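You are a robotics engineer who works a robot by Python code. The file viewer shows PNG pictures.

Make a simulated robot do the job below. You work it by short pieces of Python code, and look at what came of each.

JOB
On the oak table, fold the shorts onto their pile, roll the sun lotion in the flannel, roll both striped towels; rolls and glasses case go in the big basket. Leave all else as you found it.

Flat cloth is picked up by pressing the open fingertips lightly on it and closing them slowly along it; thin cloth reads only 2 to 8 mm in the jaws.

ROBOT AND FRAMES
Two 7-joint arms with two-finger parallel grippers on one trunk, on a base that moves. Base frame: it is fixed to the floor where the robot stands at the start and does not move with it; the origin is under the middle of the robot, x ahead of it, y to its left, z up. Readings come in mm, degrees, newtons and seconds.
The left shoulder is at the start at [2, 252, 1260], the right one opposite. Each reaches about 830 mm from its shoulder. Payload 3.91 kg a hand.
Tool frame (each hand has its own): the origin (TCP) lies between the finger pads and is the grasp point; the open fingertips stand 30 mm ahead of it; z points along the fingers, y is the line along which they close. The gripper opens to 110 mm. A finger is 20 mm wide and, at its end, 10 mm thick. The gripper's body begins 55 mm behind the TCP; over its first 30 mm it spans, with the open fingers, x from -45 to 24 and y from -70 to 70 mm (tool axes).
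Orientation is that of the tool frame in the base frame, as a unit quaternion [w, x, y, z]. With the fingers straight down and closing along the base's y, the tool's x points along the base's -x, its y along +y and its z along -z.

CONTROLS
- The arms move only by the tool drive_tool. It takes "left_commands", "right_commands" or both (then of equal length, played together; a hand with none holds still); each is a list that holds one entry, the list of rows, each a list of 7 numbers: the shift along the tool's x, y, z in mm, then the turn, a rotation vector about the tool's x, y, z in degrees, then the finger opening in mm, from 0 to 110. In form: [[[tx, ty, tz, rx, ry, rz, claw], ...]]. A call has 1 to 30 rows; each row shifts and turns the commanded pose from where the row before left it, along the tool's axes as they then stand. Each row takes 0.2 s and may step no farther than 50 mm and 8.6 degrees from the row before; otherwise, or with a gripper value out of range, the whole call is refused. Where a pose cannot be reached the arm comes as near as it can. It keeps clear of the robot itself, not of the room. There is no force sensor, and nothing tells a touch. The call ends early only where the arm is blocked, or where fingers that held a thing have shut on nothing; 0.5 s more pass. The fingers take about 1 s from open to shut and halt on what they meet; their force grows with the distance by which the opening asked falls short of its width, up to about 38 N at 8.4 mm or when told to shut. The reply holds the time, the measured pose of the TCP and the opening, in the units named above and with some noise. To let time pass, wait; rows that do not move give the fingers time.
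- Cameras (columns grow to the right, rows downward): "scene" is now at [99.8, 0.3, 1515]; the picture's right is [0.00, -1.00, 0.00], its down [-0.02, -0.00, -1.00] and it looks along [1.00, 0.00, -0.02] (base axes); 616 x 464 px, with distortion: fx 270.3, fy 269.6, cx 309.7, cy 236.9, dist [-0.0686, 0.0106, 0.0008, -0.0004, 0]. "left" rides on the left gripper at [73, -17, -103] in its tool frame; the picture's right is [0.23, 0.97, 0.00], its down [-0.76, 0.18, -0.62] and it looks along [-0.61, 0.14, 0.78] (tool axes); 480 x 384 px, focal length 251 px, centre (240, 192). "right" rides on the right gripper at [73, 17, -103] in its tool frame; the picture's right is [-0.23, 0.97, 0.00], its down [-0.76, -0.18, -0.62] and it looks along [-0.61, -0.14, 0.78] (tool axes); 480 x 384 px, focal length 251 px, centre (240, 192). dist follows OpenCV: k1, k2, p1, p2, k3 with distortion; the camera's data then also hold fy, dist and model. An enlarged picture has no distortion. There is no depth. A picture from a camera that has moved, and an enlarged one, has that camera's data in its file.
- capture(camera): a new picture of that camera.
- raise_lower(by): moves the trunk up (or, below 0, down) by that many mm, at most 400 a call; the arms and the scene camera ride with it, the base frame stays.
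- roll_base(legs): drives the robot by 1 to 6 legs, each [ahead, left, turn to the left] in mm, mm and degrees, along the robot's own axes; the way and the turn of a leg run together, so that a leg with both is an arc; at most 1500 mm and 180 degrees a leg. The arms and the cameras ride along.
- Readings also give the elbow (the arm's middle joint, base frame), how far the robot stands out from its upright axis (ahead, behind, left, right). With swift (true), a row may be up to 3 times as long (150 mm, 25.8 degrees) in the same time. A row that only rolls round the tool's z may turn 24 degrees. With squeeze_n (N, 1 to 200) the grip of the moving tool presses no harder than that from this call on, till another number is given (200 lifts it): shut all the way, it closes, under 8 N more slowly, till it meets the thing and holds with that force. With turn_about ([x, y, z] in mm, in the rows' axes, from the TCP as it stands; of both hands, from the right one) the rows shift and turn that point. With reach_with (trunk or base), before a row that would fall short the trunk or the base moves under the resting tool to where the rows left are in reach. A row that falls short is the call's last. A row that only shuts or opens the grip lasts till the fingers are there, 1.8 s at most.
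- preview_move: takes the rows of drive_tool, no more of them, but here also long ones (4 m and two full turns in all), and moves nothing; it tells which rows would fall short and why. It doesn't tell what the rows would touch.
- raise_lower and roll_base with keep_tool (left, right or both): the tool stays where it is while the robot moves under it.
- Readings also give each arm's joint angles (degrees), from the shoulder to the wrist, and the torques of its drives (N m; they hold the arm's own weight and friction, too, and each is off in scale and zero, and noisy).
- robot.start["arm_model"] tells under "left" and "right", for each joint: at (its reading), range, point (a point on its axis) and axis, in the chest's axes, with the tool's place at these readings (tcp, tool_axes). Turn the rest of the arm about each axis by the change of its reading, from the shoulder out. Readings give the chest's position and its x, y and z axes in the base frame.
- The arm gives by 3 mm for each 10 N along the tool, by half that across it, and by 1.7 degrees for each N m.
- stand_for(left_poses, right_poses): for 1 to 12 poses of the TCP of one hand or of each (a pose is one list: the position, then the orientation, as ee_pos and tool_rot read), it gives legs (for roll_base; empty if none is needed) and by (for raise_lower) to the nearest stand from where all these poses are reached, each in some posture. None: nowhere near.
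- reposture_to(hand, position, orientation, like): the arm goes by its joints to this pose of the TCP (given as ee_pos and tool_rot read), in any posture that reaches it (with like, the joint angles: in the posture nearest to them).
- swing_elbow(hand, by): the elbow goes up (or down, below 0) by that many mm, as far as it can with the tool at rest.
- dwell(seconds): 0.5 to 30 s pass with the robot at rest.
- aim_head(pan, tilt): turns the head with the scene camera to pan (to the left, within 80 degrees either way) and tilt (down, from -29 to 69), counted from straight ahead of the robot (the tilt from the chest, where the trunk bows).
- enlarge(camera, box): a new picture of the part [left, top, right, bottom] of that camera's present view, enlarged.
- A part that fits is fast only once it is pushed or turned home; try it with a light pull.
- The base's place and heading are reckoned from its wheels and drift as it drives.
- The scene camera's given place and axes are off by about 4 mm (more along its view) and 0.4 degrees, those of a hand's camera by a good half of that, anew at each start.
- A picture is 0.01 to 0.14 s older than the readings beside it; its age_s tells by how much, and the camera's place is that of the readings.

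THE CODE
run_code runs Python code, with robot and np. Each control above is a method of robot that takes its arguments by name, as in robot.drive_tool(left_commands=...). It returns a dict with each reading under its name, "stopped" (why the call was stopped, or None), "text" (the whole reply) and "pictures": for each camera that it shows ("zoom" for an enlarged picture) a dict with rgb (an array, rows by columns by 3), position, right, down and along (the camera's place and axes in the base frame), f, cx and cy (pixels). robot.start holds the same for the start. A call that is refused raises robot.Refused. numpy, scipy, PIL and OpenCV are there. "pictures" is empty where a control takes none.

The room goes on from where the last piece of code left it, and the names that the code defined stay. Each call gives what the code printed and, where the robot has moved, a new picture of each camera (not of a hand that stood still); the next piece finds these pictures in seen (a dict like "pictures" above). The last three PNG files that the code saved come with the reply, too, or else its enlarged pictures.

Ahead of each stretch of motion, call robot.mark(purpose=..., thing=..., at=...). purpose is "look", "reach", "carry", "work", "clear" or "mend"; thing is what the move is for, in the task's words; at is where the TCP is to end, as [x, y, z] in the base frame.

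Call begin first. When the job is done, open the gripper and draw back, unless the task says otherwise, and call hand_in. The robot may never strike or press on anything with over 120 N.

Request:
begin()

```text
The code runs in /workdir/runs/start0.
t: 0.0
left_ee_pos: [467.4, 342.1, 1038.2]
left_tool_rot: [0.004, -0.003, 1.0, 0.0]
left_width: 109.9
left_joint angles: [74.0, 54.1, -63.6, 96.0, 77.2, -98.3, 38.1]
left_joint torques: [10.75, 4.74, 10.61, -0.28, -0.1, -0.11, 0.24]
left_elbow: [207.1, 506.1, 1187.9]
right_ee_pos: [356.0, -72.7, 1060.1]
right_tool_rot: [0.0, 0.003, 1.0, 0.001]
right_width: 109.9
right_joint angles: [96.9, 27.4, -91.8, 114.7, -90.8, 88.3, -92.4]
right_joint torques: [15.17, -0.21, 7.49, 0.3, 0.15, 0.03, 0.11]
right_elbow: [312.0, -378.1, 1259.2]
trunk travel left (down, up): [-514.0, 0.0]
robot x, y, heading: [-2.2, -2.0, -0.0]
stands out: [520.0, 280.0, 580.0, 440.0]
chest position: [-17.5, 0.0, 1262.6]
chest axes: [[0.9929, 0.0, -0.1193], [0.0, 1.0, 0.0], [0.1193, 0.0, 0.9929]]
head pan, tilt: [0.2, 1.3]
at 0 s; pictures: scene, right, left
```

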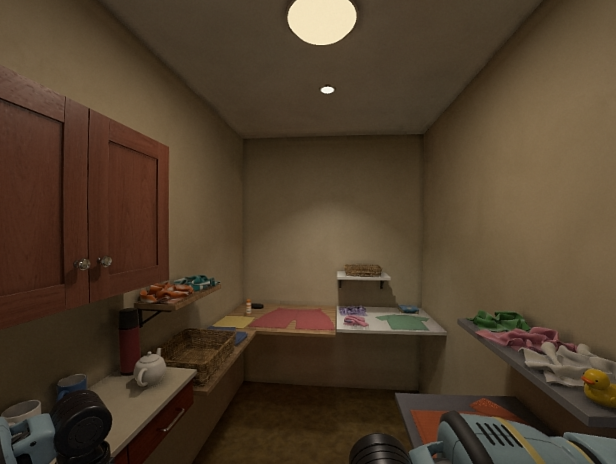

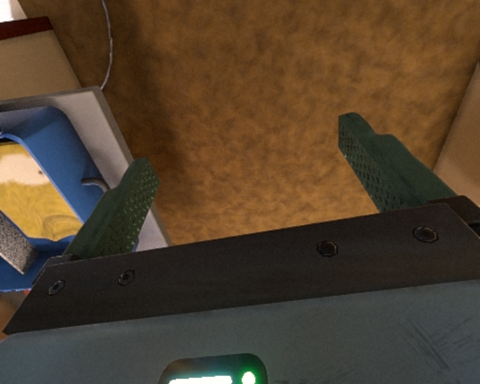

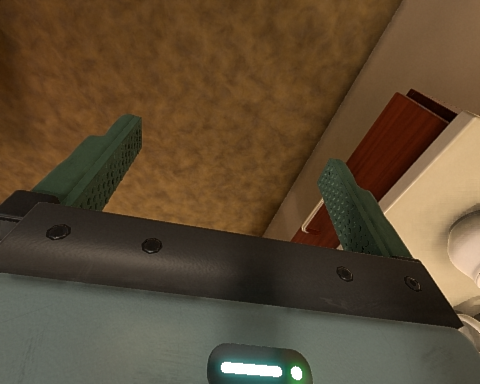

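```python
import json
print({k:(v if k not in('pictures','text') else None) for k,v in robot.start.items()})
print({k:v for k,v in robot.start['pictures']['scene'].items() if k!='rgb'})
r=robot.enlarge(camera='scene',box=[130,240,370,420])
r=robot.enlarge(camera='scene',box=[200,270,350,360])
r=robot.enlarge(camera='scene',box=[310,240,616,464])
```

```text
{'stopped': None, 'text': None, 't': 0.0, 'left_ee_pos': [467.4, 342.1, 1038.2], 'left_tool_rot': [0.004, -0.003, 1.0, 0.0], 'left_width': 109.9, 'left_joint angles': [74.0, 54.1, -63.6, 96.0, 77.2, -98.3, 38.1], 'left_joint torques': [10.75, 4.74, 10.61, -0.28, -0.1, -0.11, 0.24], 'left_elbow': [207.1, 506.1, 1187.9], 'right_ee_pos': [356.0, -72.7, 1060.1], 'right_tool_rot': [0.0, 0.003, 1.0, 0.001], 'right_width': 109.9, 'right_joint angles': [96.9, 27.4, -91.8, 114.7, -90.8, 88.3, -92.4], 'right_joint torques': [15.17, -0.21, 7.49, 0.3, 0.15, 0.03, 0.11], 'right_elbow': [312.0, -378.1, 1259.2], 'trunk travel left (down, up)': [-514.0, 0.0], 'robot x, y, heading': [-2.2, -2.0, -0.0], 'stands out': [520.0, 280.0, 580.0, 440.0], 'chest position': [-17.5, 0.0, 1262.6], 'chest axes': [[0.9929, 0.0, -0.1193], [0.0, 1.0, 0.0], [0.1193, 0.0, 0.9929]], 'head pan, tilt': [0.2, 1.3], 'pictures': None, 'arm_model': {'left': {'at': [74.0, 54.12, -63.59, 95.96, 77.23, -98.32, 38.07], 'range': [[-66.0, 170.0], [-23.0, 147.0], [-147.0, 147.0], [2.0, 144.0], [-164.0, 164.0], [-115.0, 115.0], [-172.0, 172.0]], 'point': [[20.0, 182.0, 0.0], [20.0, 252.0, 0.0], [76.3, 332.9, -16.1], [232.1, 505.9, -47.0], [325.9, 468.8, -27.2], [484.1, 342.2, 23.6], [491.1, 342.2, -31.0]], 'axis': [[0.0, -1.0, 0.0], [0.2757, 0.0, 0.9612], [-0.5634, -0.8102, 0.1616], [0.0995, -0.2607, -0.9603], [-0.7572, 0.6063, -0.243], [-0.6076, -0.7904, -0.0786], [-0.1276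, -0.0005, 0.9918]], 'slides': [False, False, False, False, False, False, False], 'tcp': [508.3, 342.3, -164.9], 'tool_axes': [[-0.9918, -0.005, -0.1276], [-0.005, 1.0, -0.0001], [0.1276, 0.0005, -0.9918]]}, 'right': {'at': [96.86, 27.36, -91.8, 114.66, -90.77, 88.31, -92.41], 'range': [[-66.0, 170.0], [-23.0, 147.0], [-147.0, 147.0], [2.0, 144.0], [-164.0, 164.0], [-115.0, 115.0], [-172.0, 172.0]], 'point': [[20.0, -182.0, 0.0], [20.0, -252.0, 0.0], [108.0, -297.9, 10.6], [327.3, -378.3, 36.0], [362.0, -281.6, 37.0], [372.4, -73.0, 32.2], [379.0, -72.9, -22.4]], 'axis': [[0.0, -1.0, 0.0], [0.1194, 0.0, -0.9928], [0.8818, -0.4595, 0.1061], [-0.105, 0.0279, 0.9941], [0.0499, 0.9985, -0.0228], [-0.9917, 0.0468, -0.1195], [0.1197, 0.001, -0.9928]], 'slides': [False, False, False, False, False, False, False], 'tcp': [395.1, -72.8, -156.4], 'tool_axes': [[-0.9928, 0.0048, -0.1197], [0.0046, 1.0, 0.0015], [0.1197, 0.001, -0.9928]]}}}
{'position': array([9.980e+01, 3.000e-01, 1.515e+03]), 'right': array([ 0.0038, -1.    ,  0.    ]), 'down': array([-2.210e-02, -1.000e-04, -9.998e-01]), 'along': array([ 0.9997,  0.0038, -0.0221]), 'f': 270.3, 'cx': 309.7, 'cy': 236.9, 'fy': 269.6, 'dist': array([-0.0686,  0.0106,  0.0008, -0.0004,  0.    ]), 'model': 'radial', 'age_s': 0.046}
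at 0 s; pictures: 002_zoom.png, 003_zoom.png, 004_zoom.png
```

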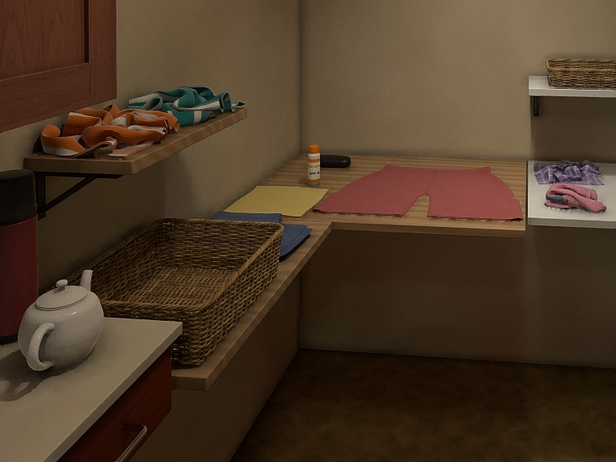

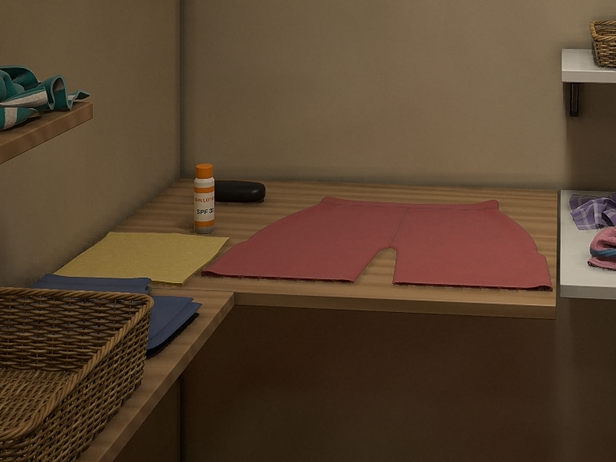

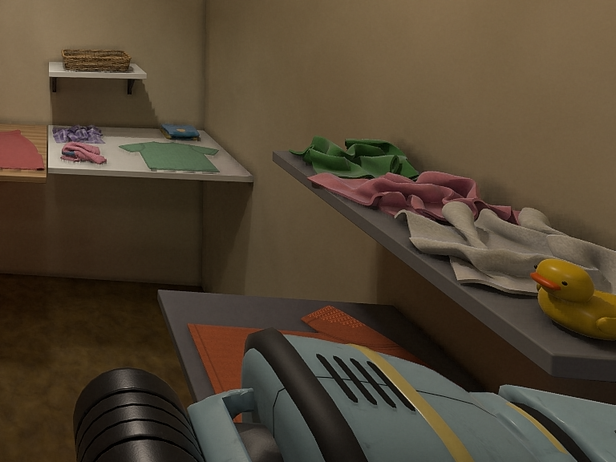

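```python
import numpy as np, cv2
from PIL import Image
from scipy.spatial.transform import Rotation as Rot
np.set_printoptions(precision=1,suppress=True)
def ray(p,u,v):
    f=p['f']; fy=p.get('fy',f)
    if 'dist' in p and p['dist'] is not None and np.any(p['dist']):
        K=np.array([[f,0,p['cx']],[0,fy,p['cy']],[0,0,1.]])
        x,y=cv2.undistortPointsIter(np.array([[[u,v]]],float),K,np.array(p['dist'],float),None,None,(3,50,1e-9))[0,0]
    else:
        x=(u-p['cx'])/f; y=(v-p['cy'])/fy
    d=np.array(p['along'])+x*np.array(p['right'])+y*np.array(p['down'])
    return np.array(p['position'],float),d/np.linalg.norm(d)
def onz(p,u,v,z):
    o,d=ray(p,u,v); return o+d*(z-o[2])/d[2]
def onplane(p,u,v,ax,val):
    o,d=ray(p,u,v); return o+d*(val-o[ax])/d[ax]
def proj(p,P):
    P=np.atleast_2d(np.array(P,float))-np.array(p['position'])
    c=np.stack([P@p['right'],P@p['down'],P@p['along']],1)
    x=c[:,0]/c[:,2]; y=c[:,1]/c[:,2]
    if 'dist' in p and p['dist'] is not None:
        k1,k2,p1,p2,k3=p['dist']; r2=x*x+y*y; s=1+k1*r2+k2*r2**2+k3*r2**3
        x,y=x*s+2*p1*x*y+p2*(r2+2*x*x), y*s+p1*(r2+2*y*y)+2*p2*x*y
    return np.stack([p['cx']+p['f']*x,p['cy']+p.get('fy',p['f'])*y],1)
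def tri(*obs):
    A=np.zeros((3,3));b=np.zeros(3);rs=[]
    for p,u,v in obs:
        o,d=ray(p,u,v);M=np.eye(3)-np.outer(d,d);A+=M;b+=M@o;rs.append((o,d))
    X=np.linalg.solve(A,b)
    return X,[round(float(np.linalg.norm(np.cross(X-o,d))),1) for o,d in rs]
S0=robot.start['pictures']['scene']
Z0a=robot.enlarge(camera='scene',box=[130,240,370,420])['pictures']['zoom']
Z0b=robot.enlarge(camera='scene',box=[200,270,350,360])['pictures']['zoom']
robot.mark(purpose='look',thing='room and floor',at=[467,342,1038])
r=robot.aim_head(pan=0,tilt=30)
print(r['text'])
for uv in [(300,350),(233,461),(616,368)]:
    print(onz(Z0a,*uv,0))
```

```text
t: 1.3
left_ee_pos: [467.4, 342.1, 1038.2]
left_tool_rot: [0.004, -0.003, 1.0, 0.0]
left_width: 109.9
left_joint angles: [74.0, 54.1, -63.6, 96.0, 77.2, -98.3, 38.1]
left_joint torques: [10.93, 3.81, 10.0, 0.42, -0.1, -0.13, 0.22]
left_elbow: [207.1, 506.1, 1187.9]
right_ee_pos: [356.0, -72.7, 1060.2]
right_tool_rot: [0.0, 0.003, 1.0, 0.001]
right_width: 109.9
right_joint angles: [96.9, 27.4, -91.8, 114.7, -90.8, 88.3, -92.4]
right_joint torques: [15.12, -0.16, 7.47, 0.23, 0.15, 0.02, 0.12]
right_elbow: [312.0, -378.1, 1259.2]
trunk travel left (down, up): [-514.0, 0.0]
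robot x, y, heading: [-2.2, -2.0, -0.0]
stands out: [520.0, 280.0, 580.0, 440.0]
chest position: [-17.5, 0.0, 1262.6]
chest axes: [[0.9929, 0.0, -0.1193], [0.0, 1.0, 0.0], [0.1193, 0.0, 0.9929]]
head pan, tilt: [0.1, 30.0]
[2721.2  672.1    0. ]
[2110.3  727.9    0. ]
[2603.4 -586.6    0. ]
at 1 s; pictures: scene, 005_zoom.png, 006_zoom.png
```

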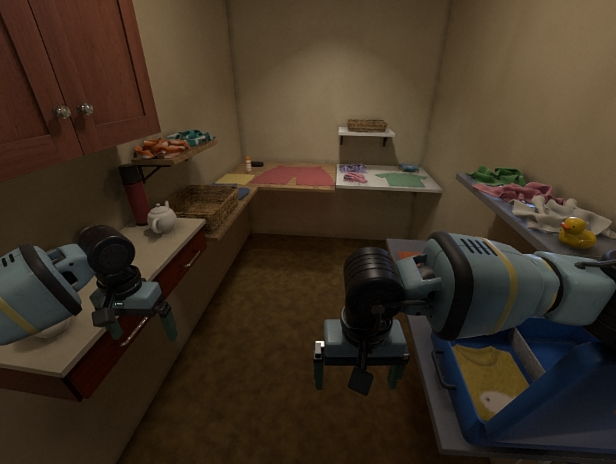

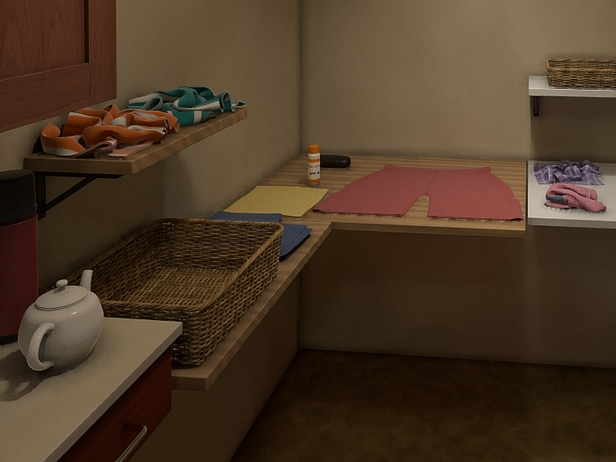

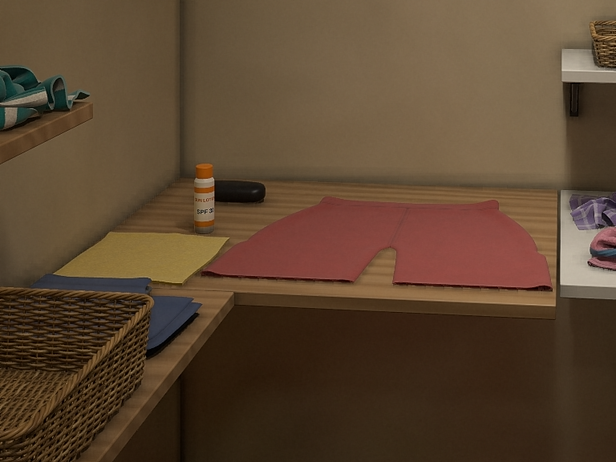

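```python
S1=seen['scene']
print(onplane(Z0b,181,180,0,2720), onplane(Z0b,560,190,0,2720))
for uv in [(251,233),(437,240),(380,240),(117,463),(200,315)]:
    print(uv,onz(S1,*uv,0))
z=onplane(Z0b,181,180,0,2720)[2]
for n,uv in dict(inner=(233,292),fr=(556,305),sh_l=(202,273),sh_r=(552,289),w_l=(322,198),w_r=(498,201),fl1=(110,232),fl2=(230,237),fl3=(183,283),fl4=(53,273),lot=(204,232)).items():
    print(n,onz(Z0b,*uv,z))
print(onz(Z0a,207,378,z))
Z1a=robot.enlarge(camera='scene',box=[100,110,280,250])['pictures']['zoom']
Z1b=robot.enlarge(camera='scene',box=[370,150,616,340])['pictures']['zoom']
```

```text
[2720.   667.3  801.8] [2720.  -253.3  778.3]
(251, 233) [2734.1  660.8    0. ]
(437, 240) [ 2582.7 -1375.8     0. ]
(380, 240) [2581.8 -749.9    0. ]
(117, 463) [573.5 880.9   0. ]
(200, 315) [1499.   804.8    0. ]
inner [1992.5  391.6  801.8]
fr [1935.3 -171.   801.8]
sh_l [2086.   468.   801.8]
sh_r [2008.8 -170.7  801.8]
w_l [2569.   305.9  801.8]
w_r [2546.8  -96.1  801.8]
fl1 [2322.8  713.5  801.8]
fl2 [2291.8  459.1  801.8]
fl3 [2035.4  490.4  801.8]
fl4 [2085.   743.   801.8]
lot [2323.6  519.4  801.8]
[1245.8  460.3  801.8]
at 1 s; pictures: 009_zoom.png, 010_zoom.png
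```

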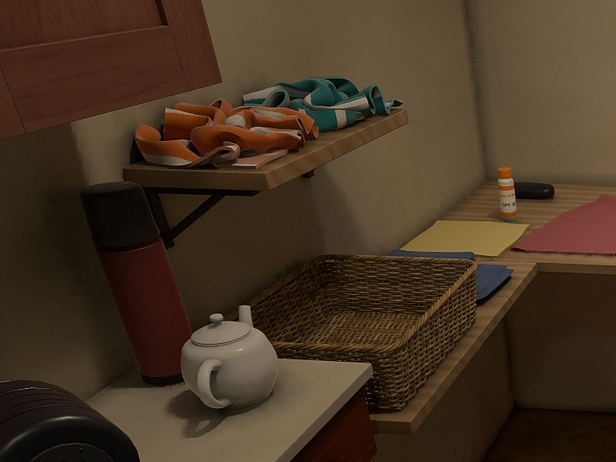

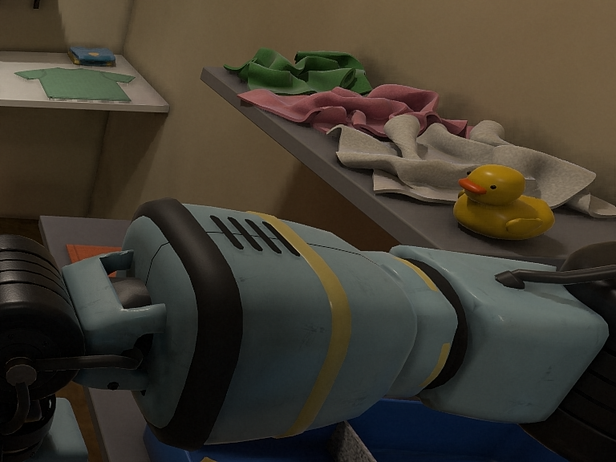

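```python
th=np.radians(-5.9)
def toR(P):
    P=np.array(P,float);c,s=np.cos(th),np.sin(th)
    return np.array([c*P[0]+s*P[1],-s*P[0]+c*P[1],P[2]])
def onv(p,u,v,val):
    o,d=ray(p,u,v);o=toR(o);d=toR(d);return o+d*(val-o[1])/d[1]
print('shelf near wall corner',onv(Z1a,124,168,937))
zs=onv(Z1a,124,168,937)[2]
print('shelf front near',toR(onz(Z1a,266,174,zs)),'far',toR(onz(Z1a,407,111,zs)))
for z in (850,900,950): print('counter corner',z,toR(onz(S1,206,220,z)),toR(onz(S1,68,378,z)))
for z in (700,750,800,850): print('grey table',z,toR(onz(S1,385,239,z)),toR(onz(S1,440,452,z)))
for z in (1050,1100,1150,1200): print('grey shelf',z,toR(onz(S1,456,175,z)),toR(onz(S0,590,417,z)))
for v in (600,620,640):print('cab',onv(S0,169,280,v))
```

```text
shelf near wall corner [1206.6  937.  1184.8]
shelf front near [1194.9  720.5 1184.8] far [1671.6  720.2 1184.8]
counter corner 850 [1285.4  676.6  850. ] [403.  646.8 850. ]
counter corner 900 [1189.5  622.7  900. ] [378.4 595.3 900. ]
counter corner 950 [1093.5  568.8  950. ] [353.8 543.8 950. ]
grey table 700 [1445.5 -276.2  700. ] [ 408.4 -277.9  700. ]
grey table 750 [1357.8 -257.6  750. ] [ 388.3 -259.1  750. ]
grey table 800 [1270.2 -238.9  800. ] [ 368.2 -240.4  800. ]
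grey table 850 [1182.5 -220.3  850. ] [ 348.  -221.6  850. ]
grey shelf 1050 [1567.3 -626.2 1050. ] [ 776.9 -623.7 1050. ]
grey shelf 1100 [1391.8 -550.1 1100. ] [ 704.  -555.5 1100. ]
grey shelf 1150 [1216.2 -474.  1150. ] [ 631.2 -487.3 1150. ]
grey shelf 1200 [1040.6 -397.9 1200. ] [ 558.3 -419.1 1200. ]
cab [ 967.7  600.  1343.1]
cab [ 997.1  620.  1337.3]
cab [1026.6  640.  1331.4]
at 1 s; pictures: none, as the robot has not moved
```

```python
import time
def show(r,keys=('t','stopped','left_ee_pos','left_tool_rot','left_width','right_ee_pos','right_tool_rot','right_width','robot x, y, heading','left_elbow','right_elbow','trunk travel left (down, up)','stands out')):
    print(' | '.join(f"{k}: {r[k]}" for k in keys if k in r))
def fromR(P):
    c,s=np.cos(th),np.sin(th)
    return np.array([c*P[0]-s*P[1],s*P[0]+c*P[1],P[2]])
print(fromR([1100,100,0]))
robot.mark(purpose='reach',thing='shorts on the oak table',at=[1600,280,1038])
r=robot.roll_base(legs=[[300,60,-5.9],[800,10,0]])
show(r); print(r['text'])
```

```text
[1104.5  -13.6    0. ]
t: 7.4 | stopped: None | left_ee_pos: [1586.7, 287.5, 1039.0] | left_tool_rot: [0.005, 0.037, 0.999, 0.0] | left_width: 109.9 | right_ee_pos: [1443.6, -117.2, 1060.8] | right_tool_rot: [0.001, 0.041, 0.999, 0.001] | right_width: 109.9 | robot x, y, heading: [1097.6, -19.7, -4.4] | left_elbow: [1340.9, 471.1, 1188.1] | right_elbow: [1377.3, -419.0, 1258.9] | trunk travel left (down, up): [-514.0, 0.0] | stands out: [520.0, 280.0, 580.0, 440.0]
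t: 7.4
left_ee_pos: [1586.7, 287.5, 1039.0]
left_tool_rot: [0.005, 0.037, 0.999, 0.0]
left_width: 109.9
left_joint angles: [74.0, 54.1, -63.6, 96.0, 77.2, -98.3, 38.1]
left_joint torques: [10.7, 4.35, 9.94, 0.77, -0.19, 0.04, 0.24]
left_elbow: [1340.9, 471.1, 1188.1]
right_ee_pos: [1443.6, -117.2, 1060.8]
right_tool_rot: [0.001, 0.041, 0.999, 0.001]
right_width: 109.9
right_joint angles: [96.9, 27.4, -91.8, 114.7, -90.8, 88.3, -92.4]
right_joint torques: [15.0, -0.26, 7.29, 0.14, 0.05, -0.02, 0.14]
right_elbow: [1377.3, -419.0, 1258.9]
trunk travel left (down, up): [-514.0, 0.0]
robot x, y, heading: [1097.6, -19.7, -4.4]
stands out: [520.0, 280.0, 580.0, 440.0]
chest position: [1076.5, -16.0, 1262.4]
chest axes: [[0.99, -0.0771, -0.118], [0.0776, 0.997, -0.0002], [0.1176, -0.009, 0.993]]
head pan, tilt: [0.1, 29.9]
at 7 s; pictures: scene, right, left
```

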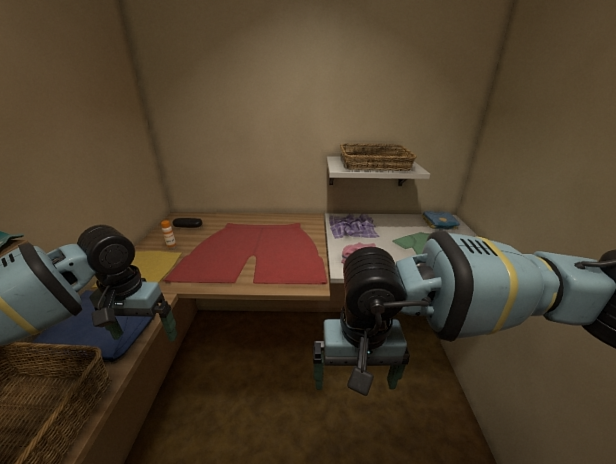

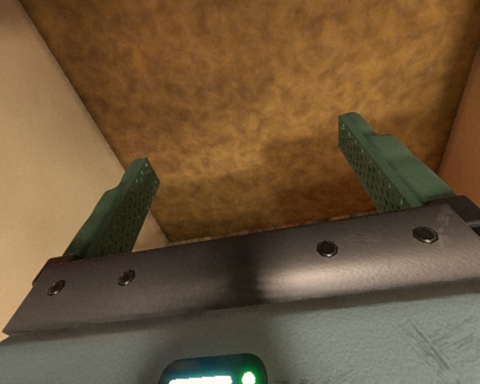

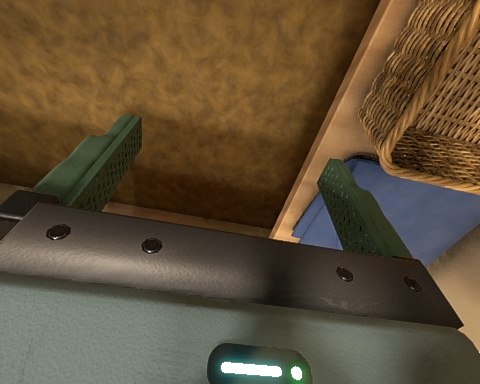

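```python
S2=seen['scene']; L2=seen['left']
Z2a=robot.enlarge(camera='scene',box=[140,180,350,338])['pictures']['zoom']
Z2b=robot.enlarge(camera='scene',box=[100,200,220,290])['pictures']['zoom']
Z2c=robot.enlarge(camera='scene',box=[0,270,200,420])['pictures']['zoom']
```

```text
at 7 s; pictures: 013_zoom.png, 014_zoom.png, 015_zoom.png
```

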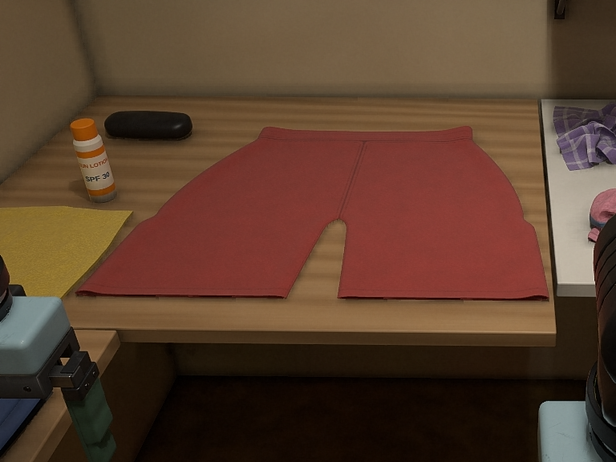

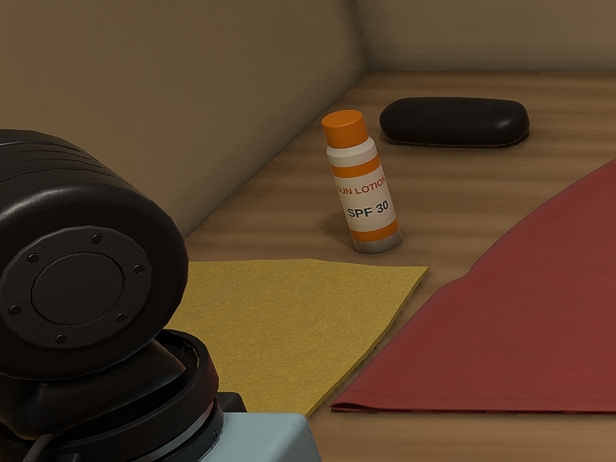

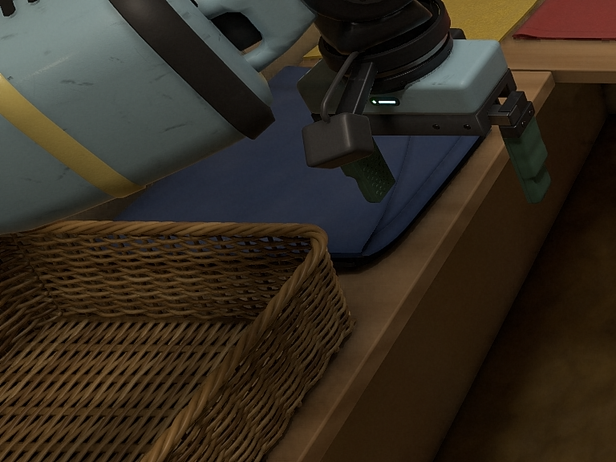

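```python
for n,a,b in [('inner',(233,292),(117,331)),('fr',(556,305),(555,333)),('br',(558,190),(538,99)),('shl',(202,273),(76,294)),('shr',(552,289),(549,298)),('wl',(323,197),(264,127)),('wr',(498,200),(471,126)),('crotch',(390,247),(338,219)),('fl2',(230,237),(133,211)),('cap',(204,165),(83,122))]:
    X,e=tri((Z0b,*a),(Z2a,*b));print(n,X,toR(X),e)
for z in (780,800):
  print(z)
  for n,uv in dict(inner=(117,331),fr=(555,333),br=(538,99),bl=(97,97),hl=(76,294),hli=(286,296),hri=(338,297),hr=(549,298),wl=(264,127),wr=(471,126),cr=(338,219),hipl=(157,215),hipr=(524,221),wm=(366,131)).items():
    print(n,toR(onz(Z2a,*uv,z)))
```

```text
inner [1934.7  382.9  826. ] [1885.1  579.8  826. ] [4.1, 4.1]
fr [1912.6 -160.1  809.3] [1919.    37.3  809.3] [8.8, 8.8]
br [2621.5 -227.8  803.7] [2631.    42.9  803.7] [11.6, 11.6]
shl [1993.9  450.3  838.4] [1937.1  652.9  838.4] [5.3, 5.3]
shr [1976.4 -160.   812.7] [1982.4   44.   812.7] [7.9, 7.9]
wl [2434.8  293.2  846.8] [2391.8  541.9  846.8] [7.3, 7.3]
wr [2442.3  -81.   834.7] [2437.7  170.5  834.7] [11.0, 11.0]
crotch [2154.3  133.2  830.6] [2129.2  354.   830.6] [8.6, 8.6]
fl2 [2181.2  440.1  841.5] [2124.5  662.   841.5] [5.6, 5.6]
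cap [2229.1  499.1  968.3] [2166.   725.6  968.3] [3.8, 3.8]
780
inner [1937.5  619.7  780. ]
fr [1949.2   43.8  780. ]
br [2676.4   52.9  780. ]
bl [2660.9 1000.1  780. ]
hl [2010.7  712.   780. ]
hli [2014.3  416.6  780. ]
hri [2014.1  343.6  780. ]
hr [2019.9   49.5  780. ]
wl [2529.6  599.7  780. ]
wr [2545.2  188.7  780. ]
cr [2207.8  384.3  780. ]
hipl [2211.5  681.4  780. ]
hipr [2210.2   83.9  780. ]
wm [2517.8  394.   780. ]
800
inner [1915.8  604.6  800. ]
fr [1927.1   45.4  800. ]
br [2633.2   54.2  800. ]
bl [2618.1  973.9  800. ]
hl [1986.8  694.1  800. ]
hli [1990.4  407.3  800. ]
hri [1990.2  336.4  800. ]
hr [1995.8   50.9  800. ]
wl [2490.7  585.2  800. ]
wr [2505.8  186.   800. ]
cr [2178.3  375.9  800. ]
hipl [2181.8  664.4  800. ]
hipr [2180.5   84.3  800. ]
wm [2479.2  385.4  800. ]
at 7 s; pictures: none, as the robot has not moved
```

```python
robot.mark(purpose='look',thing='striped towels, big basket and pile',at=[1587,288,1039])
r=robot.aim_head(pan=58,tilt=34)
S3=robot.capture(camera='scene')['pictures']['scene']
Z3a=robot.enlarge(camera='scene',box=[130,110,400,310])['pictures']['zoom']
```

```text
at 9 s; pictures: scene, 018_zoom.png
```

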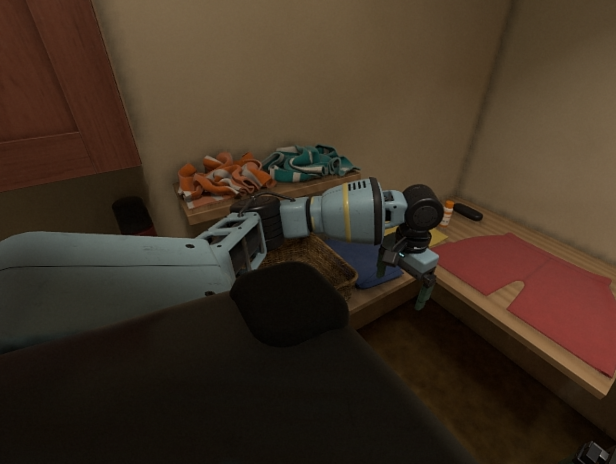

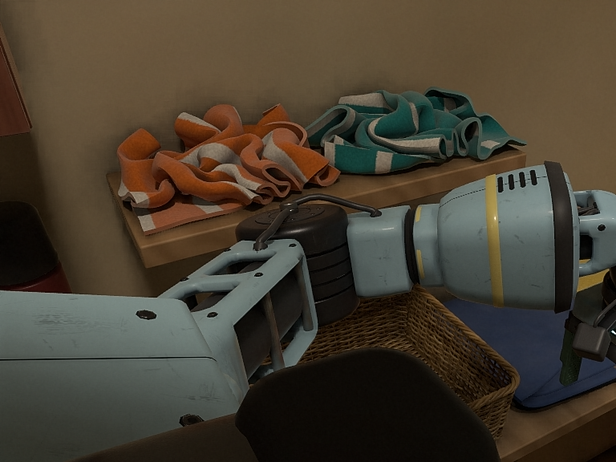

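```python
Z3b=robot.enlarge(camera='scene',box=[170,135,285,221])['pictures']['zoom']
Z3c=robot.enlarge(camera='scene',box=[255,120,370,206])['pictures']['zoom']
Z3d=robot.enlarge(camera='left',box=[260,100,480,300])['pictures']['zoom']
```

```text
at 9 s; pictures: 020_zoom.png, 021_zoom.png, 022_zoom.png
```

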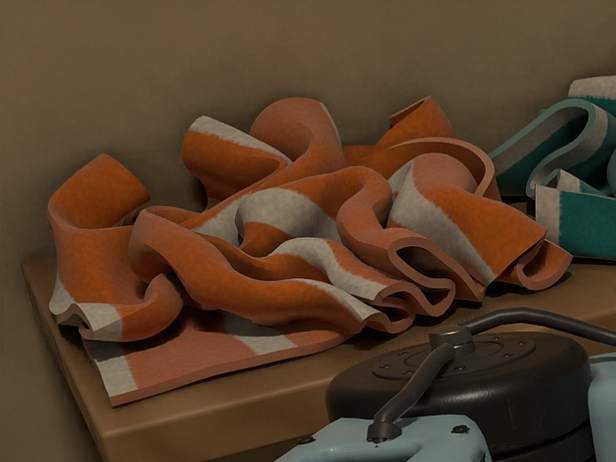

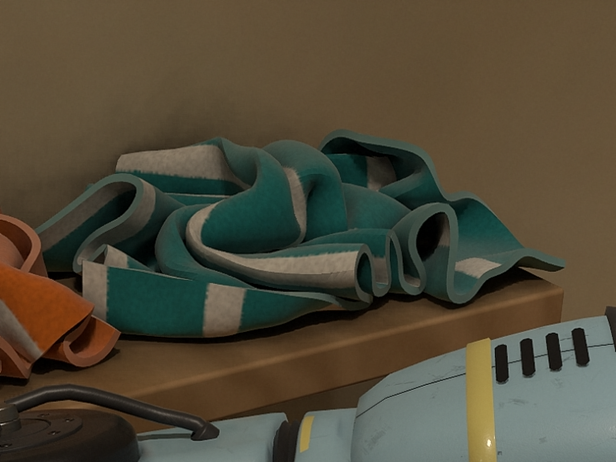

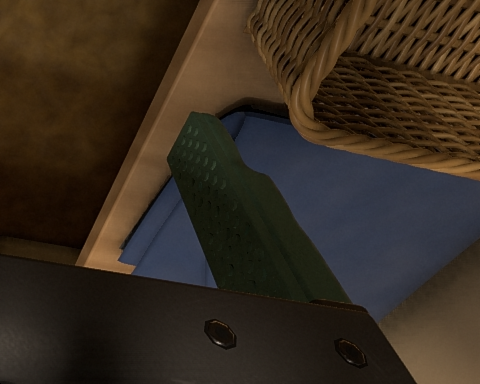

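```python
robot.mark(purpose='look',thing='table edge and own base',at=[1587,288,1039])
r=robot.aim_head(pan=0,tilt=62)
S4=robot.capture(camera='scene')['pictures']['scene']
print({k:v for k,v in S4.items() if k!='rgb'})
import inspect
print([m for m in dir(robot) if not m.startswith('_')])
```

```text
{'position': array([1168.4,  -23.3, 1423.1]), 'right': array([-0.1, -1. ,  0. ]), 'down': array([-0.9,  0.1, -0.5]), 'along': array([ 0.5, -0. , -0.9]), 'f': 270.3, 'cx': 309.7, 'cy': 236.9, 'fy': 269.6, 'dist': array([-0.1,  0. ,  0. , -0. ,  0. ]), 'model': 'radial', 'age_s': 0.02}
['Refused', 'start']
at 11 s; pictures: scene
```

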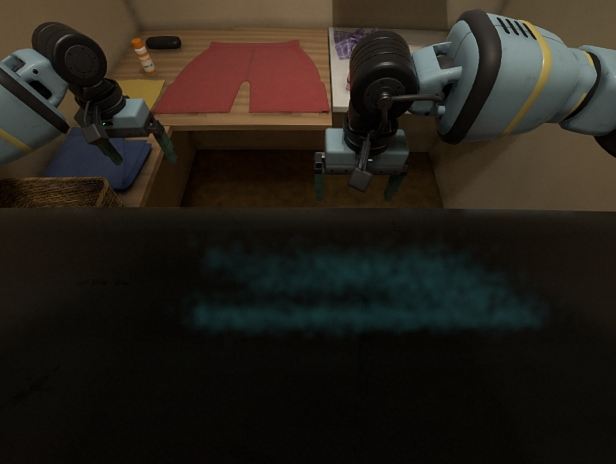

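```python
AM=robot.start['arm_model']
last=r
def Rq(q): return Rot.from_quat([q[1],q[2],q[3],q[0]]).as_matrix()
def qR(R):
    q=Rot.from_matrix(R).as_quat(); return [float(q[3]),float(q[0]),float(q[1]),float(q[2])]
def Rz(a): return Rot.from_euler('z',a,degrees=True).as_matrix()
def Ry(a): return Rot.from_euler('y',a,degrees=True).as_matrix()
def Rx(a): return Rot.from_euler('x',a,degrees=True).as_matrix()
DOWN=np.array([[-1,0,0],[0,1,0],[0,0,-1.]])
def fk(h,q):
    m=AM[h];R=np.eye(3);t=np.zeros(3);pts=[];axs=[]
    for i in range(7):
        a=np.array(m['axis'][i]);a/=np.linalg.norm(a);p=np.array(m['point'][i])
        pts.append(R@p+t);axs.append(R@a)
        Ri=Rot.from_rotvec(a*np.radians(q[i]-m['at'][i])).as_matrix()
        t=t+R@(p-Ri@p);R=R@Ri
    return R@np.array(m['tcp'])+t,R@np.array(m['tool_axes']).T,np.array(pts),np.array(axs)
C=np.array(last['chest axes']);cp=np.array(last['chest position'])
print(C)
for h in('left','right'):
    p,R,pts,_=fk(h,last[h+'_joint angles'])
    print(h,cp+C.T@p,cp+C@p,last[h+'_ee_pos'],cp+C.T@pts[3],last[h+'_elbow'])
    print(np.round(C.T@R,2),np.round(Rq(last[h+'_tool_rot']),2))
def rel(h,P,R,st=None):
    st=st or last
    p0=np.array(st[h+'_ee_pos']);R0=Rq(st[h+'_tool_rot'])
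    return list(R0.T@(np.array(P)-p0))+list(np.degrees(Rot.from_matrix(R0.T@R).as_rotvec()))
x0,y0,h0=last['robot x, y, heading']
for ahead in (650,720,780,850,920):
  for tilt in (0,30):
    P=np.array([x0,y0,0])+Rz(h0)@np.array([ahead,220,850]);R=Rz(h0)@Ry(-tilt)@DOWN
    o=robot.preview_move(left_commands=[[rel('left',P,R)+[60]]])
    s=robot.stand_for(left_poses=[list(P)+qR(R)])
    print(ahead,tilt,o['text'],'||',s['text'])
```

```text
[[ 1.  -0.1 -0.1]
 [ 0.1  1.   0. ]
 [ 0.1 -0.   1. ]]
left [1588.4  286.9 1038.2] [1574.8  364.  1156.2] [1588.4, 287.6, 1038.4] [1341.8  470.4 1188.2] [1342.0, 471.0, 1187.9]
[[-1.   0.1  0. ]
 [ 0.1  1.  -0. ]
 [-0.   0.  -1. ]] [[-1.   0.1  0. ]
 [ 0.1  1.  -0. ]
 [-0.   0.  -1. ]]
right [1445.3 -118.2 1060.4] [1493.8  -58.5 1155.3] [1444.9, -117.8, 1060.1] [1377.1 -419.3 1259.5] [1377.3, -419.0, 1258.9]
[[-1.   0.1  0. ]
 [ 0.1  1.   0. ]
 [-0.   0.  -1. ]] [[-1.   0.1  0. ]
 [ 0.1  1.   0. ]
 [ 0.   0.  -1. ]]
650 0 left hand would fall short: row 1 (row 1: the arm is stretched; short by 55.0 mm and 0.0 degrees; the last pose is in reach with the trunk moved by -150.0 mm; with reach_with the robot looks for a place from which the rows are in reach) || legs: [[75.0, 0.0, 0.0]]
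by: -200.0
650 30 every row is in reach || legs: []
by: -100.0
720 0 left hand would fall short: row 1 (row 1: the arm is stretched; short by 127.0 mm and 0.0 degrees; the last pose is in reach with the trunk moved by -250.0 mm; with reach_with the robot looks for a place from which the rows are in reach) || legs: [[150.0, 0.0, 0.0]]
by: -200.0
720 30 left hand would fall short: row 1 (row 1: the arm is stretched; short by 42.0 mm and 4.0 degrees; the last pose is in reach with the trunk moved by -100.0 mm; with reach_with the robot looks for a place from which the rows are in reach) || legs: [[75.0, 0.0, 0.0]]
by: -100.0
780 0 left hand would fall short: row 1 (row 1: the arm is stretched; short by 185.0 mm and 0.0 degrees; no clear posture reaches the last pose from here; it does with the base 100.0 mm ahead and 0.0 to the left and the trunk moved by -300.0; with reach_with the robot looks for a place from which the rows are in reach) || legs: [[225.0, 0.0, 0.0]]
by: -100.0
780 30 left hand would fall short: row 1 (row 1: the arm is stretched; short by 115.0 mm and 8.0 degrees; the last pose is in reach with the trunk moved by -100.0 mm; with reach_with the robot looks for a place from which the rows are in reach) || legs: [[150.0, 0.0, 0.0]]
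by: -100.0
850 0 left hand would fall short: row 1 (row 1: the arm is stretched; short by 253.0 mm and 0.0 degrees; no clear posture reaches the last pose from here; it does with the base 200.0 mm ahead and 0.0 to the left and the trunk moved by -150.0; with reach_with the robot looks for a place from which the rows are in reach) || legs: [[300.0, 0.0, 0.0]]
by: -100.0
850 30 left hand would fall short: row 1 (row 1: the arm is stretched; short by 196.0 mm and 13.0 degrees; no clear posture reaches the last pose from here; it does with the base 100.0 mm ahead and 0.0 to the left and the trunk moved by -150.0; with reach_with the robot looks for a place from which the rows are in reach) || legs: [[225.0, 0.0, 0.0]]
by: -100.0
920 0 left hand would fall short: row 1 (row 1: the arm is stretched; short by 320.0 mm and 0.0 degrees; no clear posture reaches the last pose from here; it does with the base 300.0 mm ahead and 0.0 to the left and the trunk moved by -150.0; with reach_with the robot looks for a place from which the rows are in reach) || legs: [[375.0, 0.0, 0.0]]
by: -100.0
920 30 left hand would fall short: row 1 (row 1: the arm is stretched; short by 272.0 mm and 15.0 degrees; no clear posture reaches the last pose from here; it does with the base 200.0 mm ahead and 0.0 to the left and the trunk moved by -150.0; with reach_with the robot looks for a place from which the rows are in reach) || legs: [[300.0, 0.0, 0.0]]
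by: -100.0
at 11 s; pictures: scene
```

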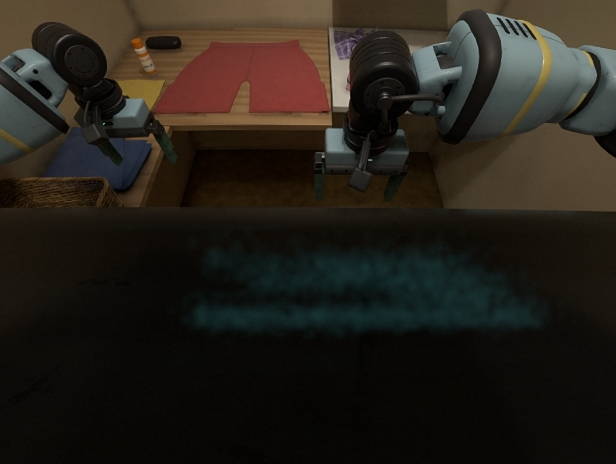

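```python
Z4a=robot.enlarge(camera='scene',box=[110,10,350,190])['pictures']['zoom']
Z4b=robot.enlarge(camera='scene',box=[20,100,180,220])['pictures']['zoom']
L4=robot.capture(camera='left')['pictures']['left']
Z4c=robot.enlarge(camera='left',box=[200,130,360,258])['pictures']['zoom']
```

```text
at 11 s; pictures: 047_zoom.png, 048_zoom.png, 050_zoom.png
```

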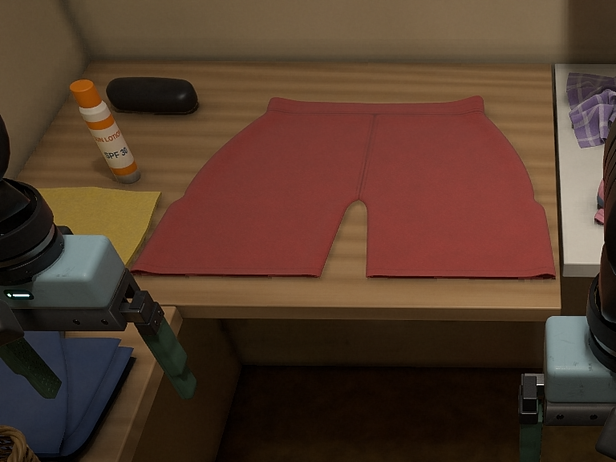

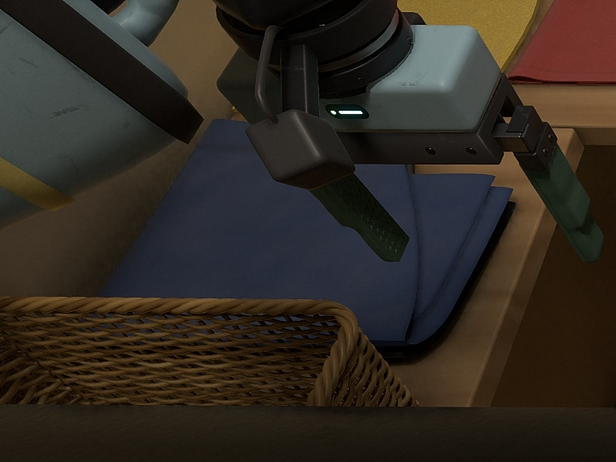

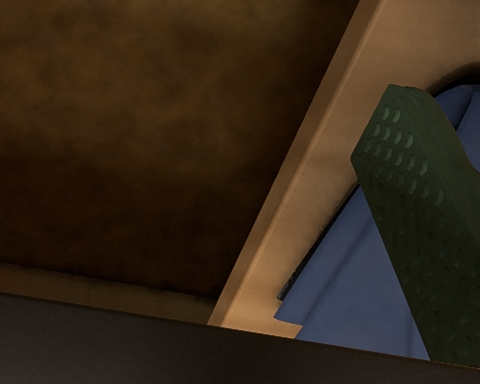

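```python
print(tri((Z4b,514,189),(Z4c,274,318)),tri((Z4b,495,175),(Z4c,296,337)),tri((Z4b,516,203),(Z4c,277,298)))
a=onz(Z4a,241,366,0);b=onz(Z4a,520,370,0);print(a,b)
n=np.cross(b-a,[0,0,1]);n/=np.linalg.norm(n)
for uv in [(88,62),(553,64)]:
    o,d=ray(Z4a,*uv);print(o+d*((a-o)@n)/(d@n))
for z in (810,820,830):
    print(z,onz(Z4a,175,306,z),onz(Z2a,117,331,z),onz(Z4a,561,309,z),onz(Z2a,555,333,z),onz(Z4a,553,64,z),onz(Z2a,538,99,z))
    print('   wing edge',onz(Z4c,220,325,z),onz(Z4c,380,0,z),onz(Z4b,574,130,z),onz(Z4b,470,405,z))
```

```text
(array([1867.9,  432.5,  815.3]), [1.5, 1.5]) (array([1881.2,  450.3,  819.4]), [2.8, 2.8]) (array([1856.3,  431.9,  808.7]), [1.7, 1.7])
[2706.6  697.     0. ] [2622.2 -170.8    0. ]
[2706.8  698.6  799.1]
[2617.1 -223.   803.4]
810 [1957.8  395.9  810. ] [1956.2  398.   810. ] [1908.7 -155.5  810. ] [1910.7 -151.   810. ] [2601.6 -220.9  810. ] [2603.4 -213.9  810. ]
   wing edge [1883.8  401.5  810. ] [1647.2  420.4  810. ] [1954.8  394.1  810. ] [1626.8  422.7  810. ]
820 [1945.   389.1  820. ] [1944.6  391.6  820. ] [1896.7 -153.3  820. ] [1899.8 -149.1  820. ] [2578.3 -217.7  820. ] [2581.9 -211.1  820. ]
   wing edge [1872.6  397.6  820. ] [1643.1  416.1  820. ] [1942.   387.3  820. ] [1619.4  415.5  820. ]
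830 [1932.1  382.3  830. ] [1933.   385.2  830. ] [1884.6 -151.2  830. ] [1888.9 -147.2  830. ] [2554.9 -214.4  830. ] [2560.5 -208.2  830. ]
   wing edge [1861.4  393.8  830. ] [1639.1  411.7  830. ] [1929.1  380.5  830. ] [1611.9  408.2  830. ]
at 11 s; pictures: none, as the robot has not moved
```

```python
ZT=800.
Wf=dict(o=np.array([1921.,-156.,0]),a=-5.1)
def W(P): return Rz(Wf['a']).T@(np.array(P,float)-Wf['o'])
def B(P): return Rz(Wf['a'])@np.array(P,float)+Wf['o']
def w(p,u,v,z=None): return W(onz(p,u,v,ZT if z is None else z))
def ortho(p,name,u0=-400,u1=720,v0=-100,v1=950,z=None,s=1.0,grid=100,marks=()):
    z=ZT if z is None else z
    us=np.arange(u1,u0,-1/s);vs=np.arange(v1,v0,-1/s)
    U,V=np.meshgrid(us,vs,indexing='ij')
    P=np.stack([U.ravel(),V.ravel(),np.full(U.size,z)],1)@Rz(Wf['a']).T+Wf['o']
    uv=proj(p,P).astype(np.float32)
    dd=P-p['position'];bad=(dd@p['along'])<0.45*np.linalg.norm(dd,axis=1)
    uv[bad]=-10
    im=cv2.remap(np.ascontiguousarray(p['rgb']),uv[:,0].reshape(U.shape),uv[:,1].reshape(U.shape),cv2.INTER_CUBIC)
    im=np.clip(255*(im/255.)**0.7,0,255).astype(np.uint8)
    ov=im.copy()
    for u in range(int(np.ceil(u0/grid))*grid,int(u1)+1,grid):
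        y=int((u1-u)*s);cv2.line(ov,(0,y),(im.shape[1],y),(255,255,255),1);cv2.putText(im,str(u),(2,y-2),0,0.4,(0,255,255),1);cv2.putText(ov,str(u),(2,y-2),0,0.4,(0,255,255),1)
    for v in range(int(np.ceil(v0/grid))*grid,int(v1)+1,grid):
        x=int((v1-v)*s);cv2.line(ov,(x,0),(x,im.shape[0]),(255,255,255),1);cv2.putText(im,str(v),(x+2,12),0,0.4,(0,255,255),1);cv2.putText(ov,str(v),(x+2,12),0,0.4,(0,255,255),1)
    im=cv2.addWeighted(im,0.75,ov,0.25,0)
    for m in marks: cv2.drawMarker(im,(int((v1-m[1])*s),int((u1-m[0])*s)),(0,255,0),cv2.MARKER_CROSS,10,1)
    Image.fromarray(im).save(name)
ortho(Z4a,'o1.png',u0=-330,v1=980,v0=-40,s=0.9)
ortho(S4,'o2.png',u0=-500,v1=1000,v0=-140,s=0.8)
for n,uv in dict(hl=(130,272),hli=(320,275),hri=(367,276),hr=(555,277),wl=(271,97),wr=(482,96),wm=(377,103),cr=(359,199),fl=(161,192),lot=(127,174),case1=(107,97),case2=(198,100)).items(): print(n,w(Z4a,*uv,805))
for n,uv in dict(a=(213,120),b=(514,189),c=(410,345),d=(100,297)).items(): print('pile',n,w(Z4b,*uv,817))
print('robot',W([x0,y0,0]),h0-Wf['a'])
print('shelf',[w(Z3a,*uv,1175) for uv in [(108,172),(141,251),(526,152)]], w(Z3a,*(380,322),930), w(Z3a,*(518,378),930))
```

```text
hl [ 67.3 644.1 805. ]
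hli [ 63.8 357.7 805. ]
hri [ 62.3 287.  805. ]
hr [ 63.3   5.9 805. ]
wl [566.4 526.9 805. ]
wr [574.5 131.2 805. ]
wm [547.6 325.7 805. ]
cr [252.4 322.6 805. ]
fl [267.7 652.2 805. ]
lot [317.6 723.5 805. ]
case1 [562.9 834.5 805. ]
case2 [554.2 661.2 805. ]
pile a [-13.5 905.9 817. ]
pile b [-104.9  580.6  817. ]
pile c [-288.9  614.6  817. ]
pile d [-239.9  902.7  817. ]
robot [-831.7   62.5    0. ] 0.5999999999999996
shelf [array([-739. ,  936.7, 1175. ]), array([-742.9,  706.8, 1175. ]), array([-248.,  718., 1175.])] [-447.9  777.6  930. ] [-351.7  572.9  930. ]
at 11 s; pictures: o1.png, o2.png
```

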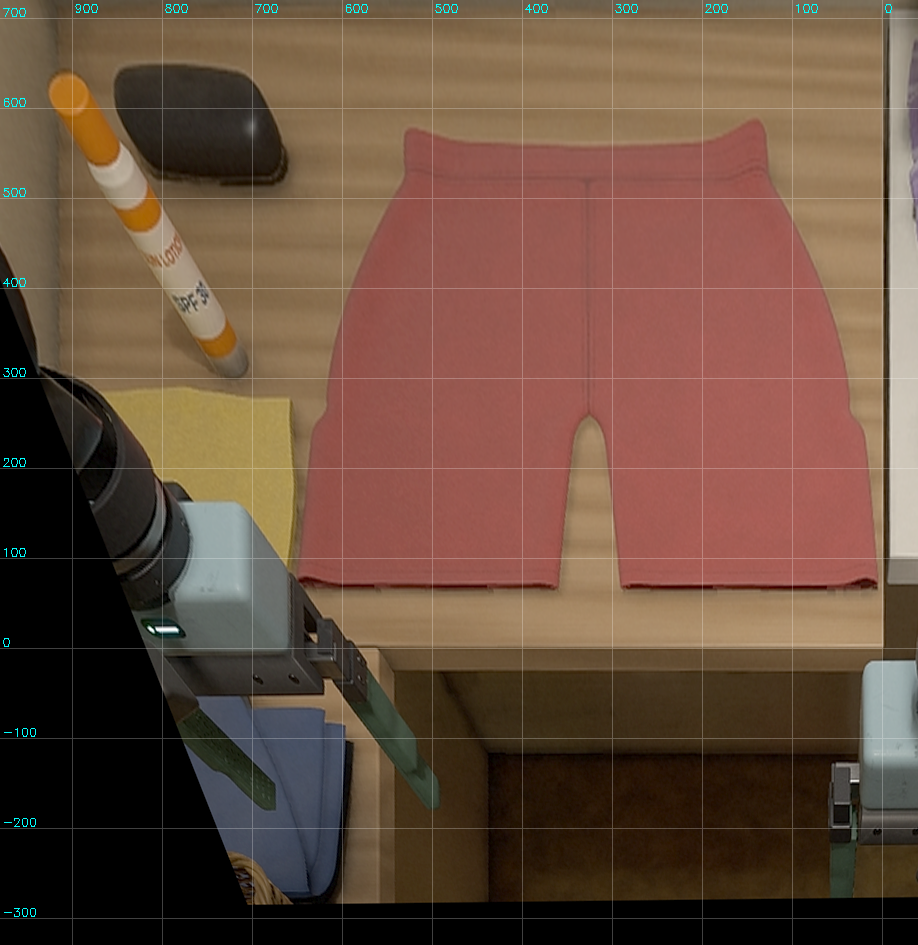

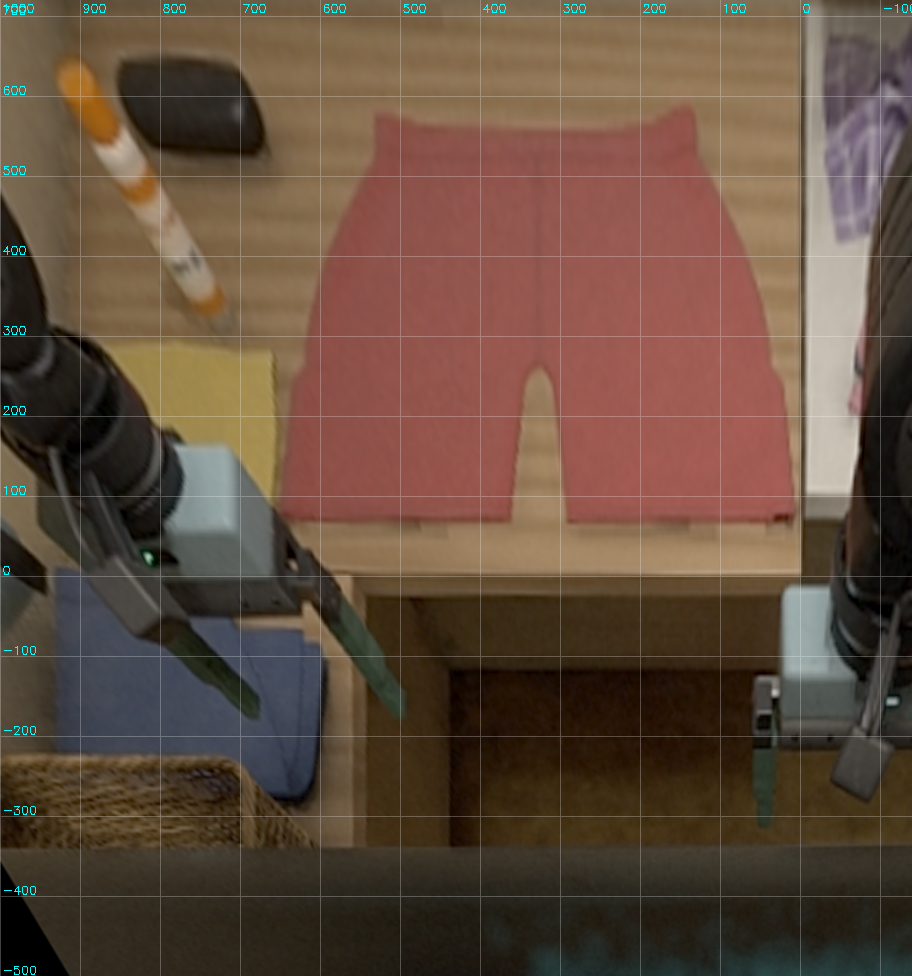

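```python
robot.mark(purpose='reach',thing='shorts',at=[1588,288,918])
r=robot.raise_lower(by=-120); last=r
np.set_printoptions(precision=3,suppress=True)
print(r['text'])
np.set_printoptions(precision=1,suppress=True)
```

```text
t: 12.8
left_ee_pos: [1588.9, 287.8, 920.3]
left_tool_rot: [0.003, 0.036, 0.999, 0.0]
left_width: 109.9
left_joint angles: [73.4, 54.6, -36.6, 111.1, 71.7, -111.4, 41.8]
left_joint torques: [8.5, 5.98, 9.26, 0.68, -0.07, -0.12, 0.26]
left_elbow: [1366.0, 476.0, 1005.0]
right_ee_pos: [1445.4, -118.0, 941.4]
right_tool_rot: [0.001, 0.042, 0.999, 0.003]
right_width: 109.9
right_joint angles: [102.7, 26.4, -75.5, 126.7, -96.1, 103.8, -81.7]
right_joint torques: [13.19, -0.07, 6.6, 0.87, 0.08, -0.07, 0.07]
right_elbow: [1433.1, -418.6, 1059.9]
trunk travel left (down, up): [-394.0, 120.0]
robot x, y, heading: [1098.1, -19.8, -4.5]
stands out: [520.0, 290.0, 600.0, 440.0]
chest position: [1142.6, -21.3, 1140.4]
chest axes: [[0.8862, -0.069, -0.4582], [0.0776, 0.997, 0.0001], [0.4568, -0.0356, 0.8888]]
head pan, tilt: [0.0, 62.1]
at 13 s; pictures: scene, right, left
```

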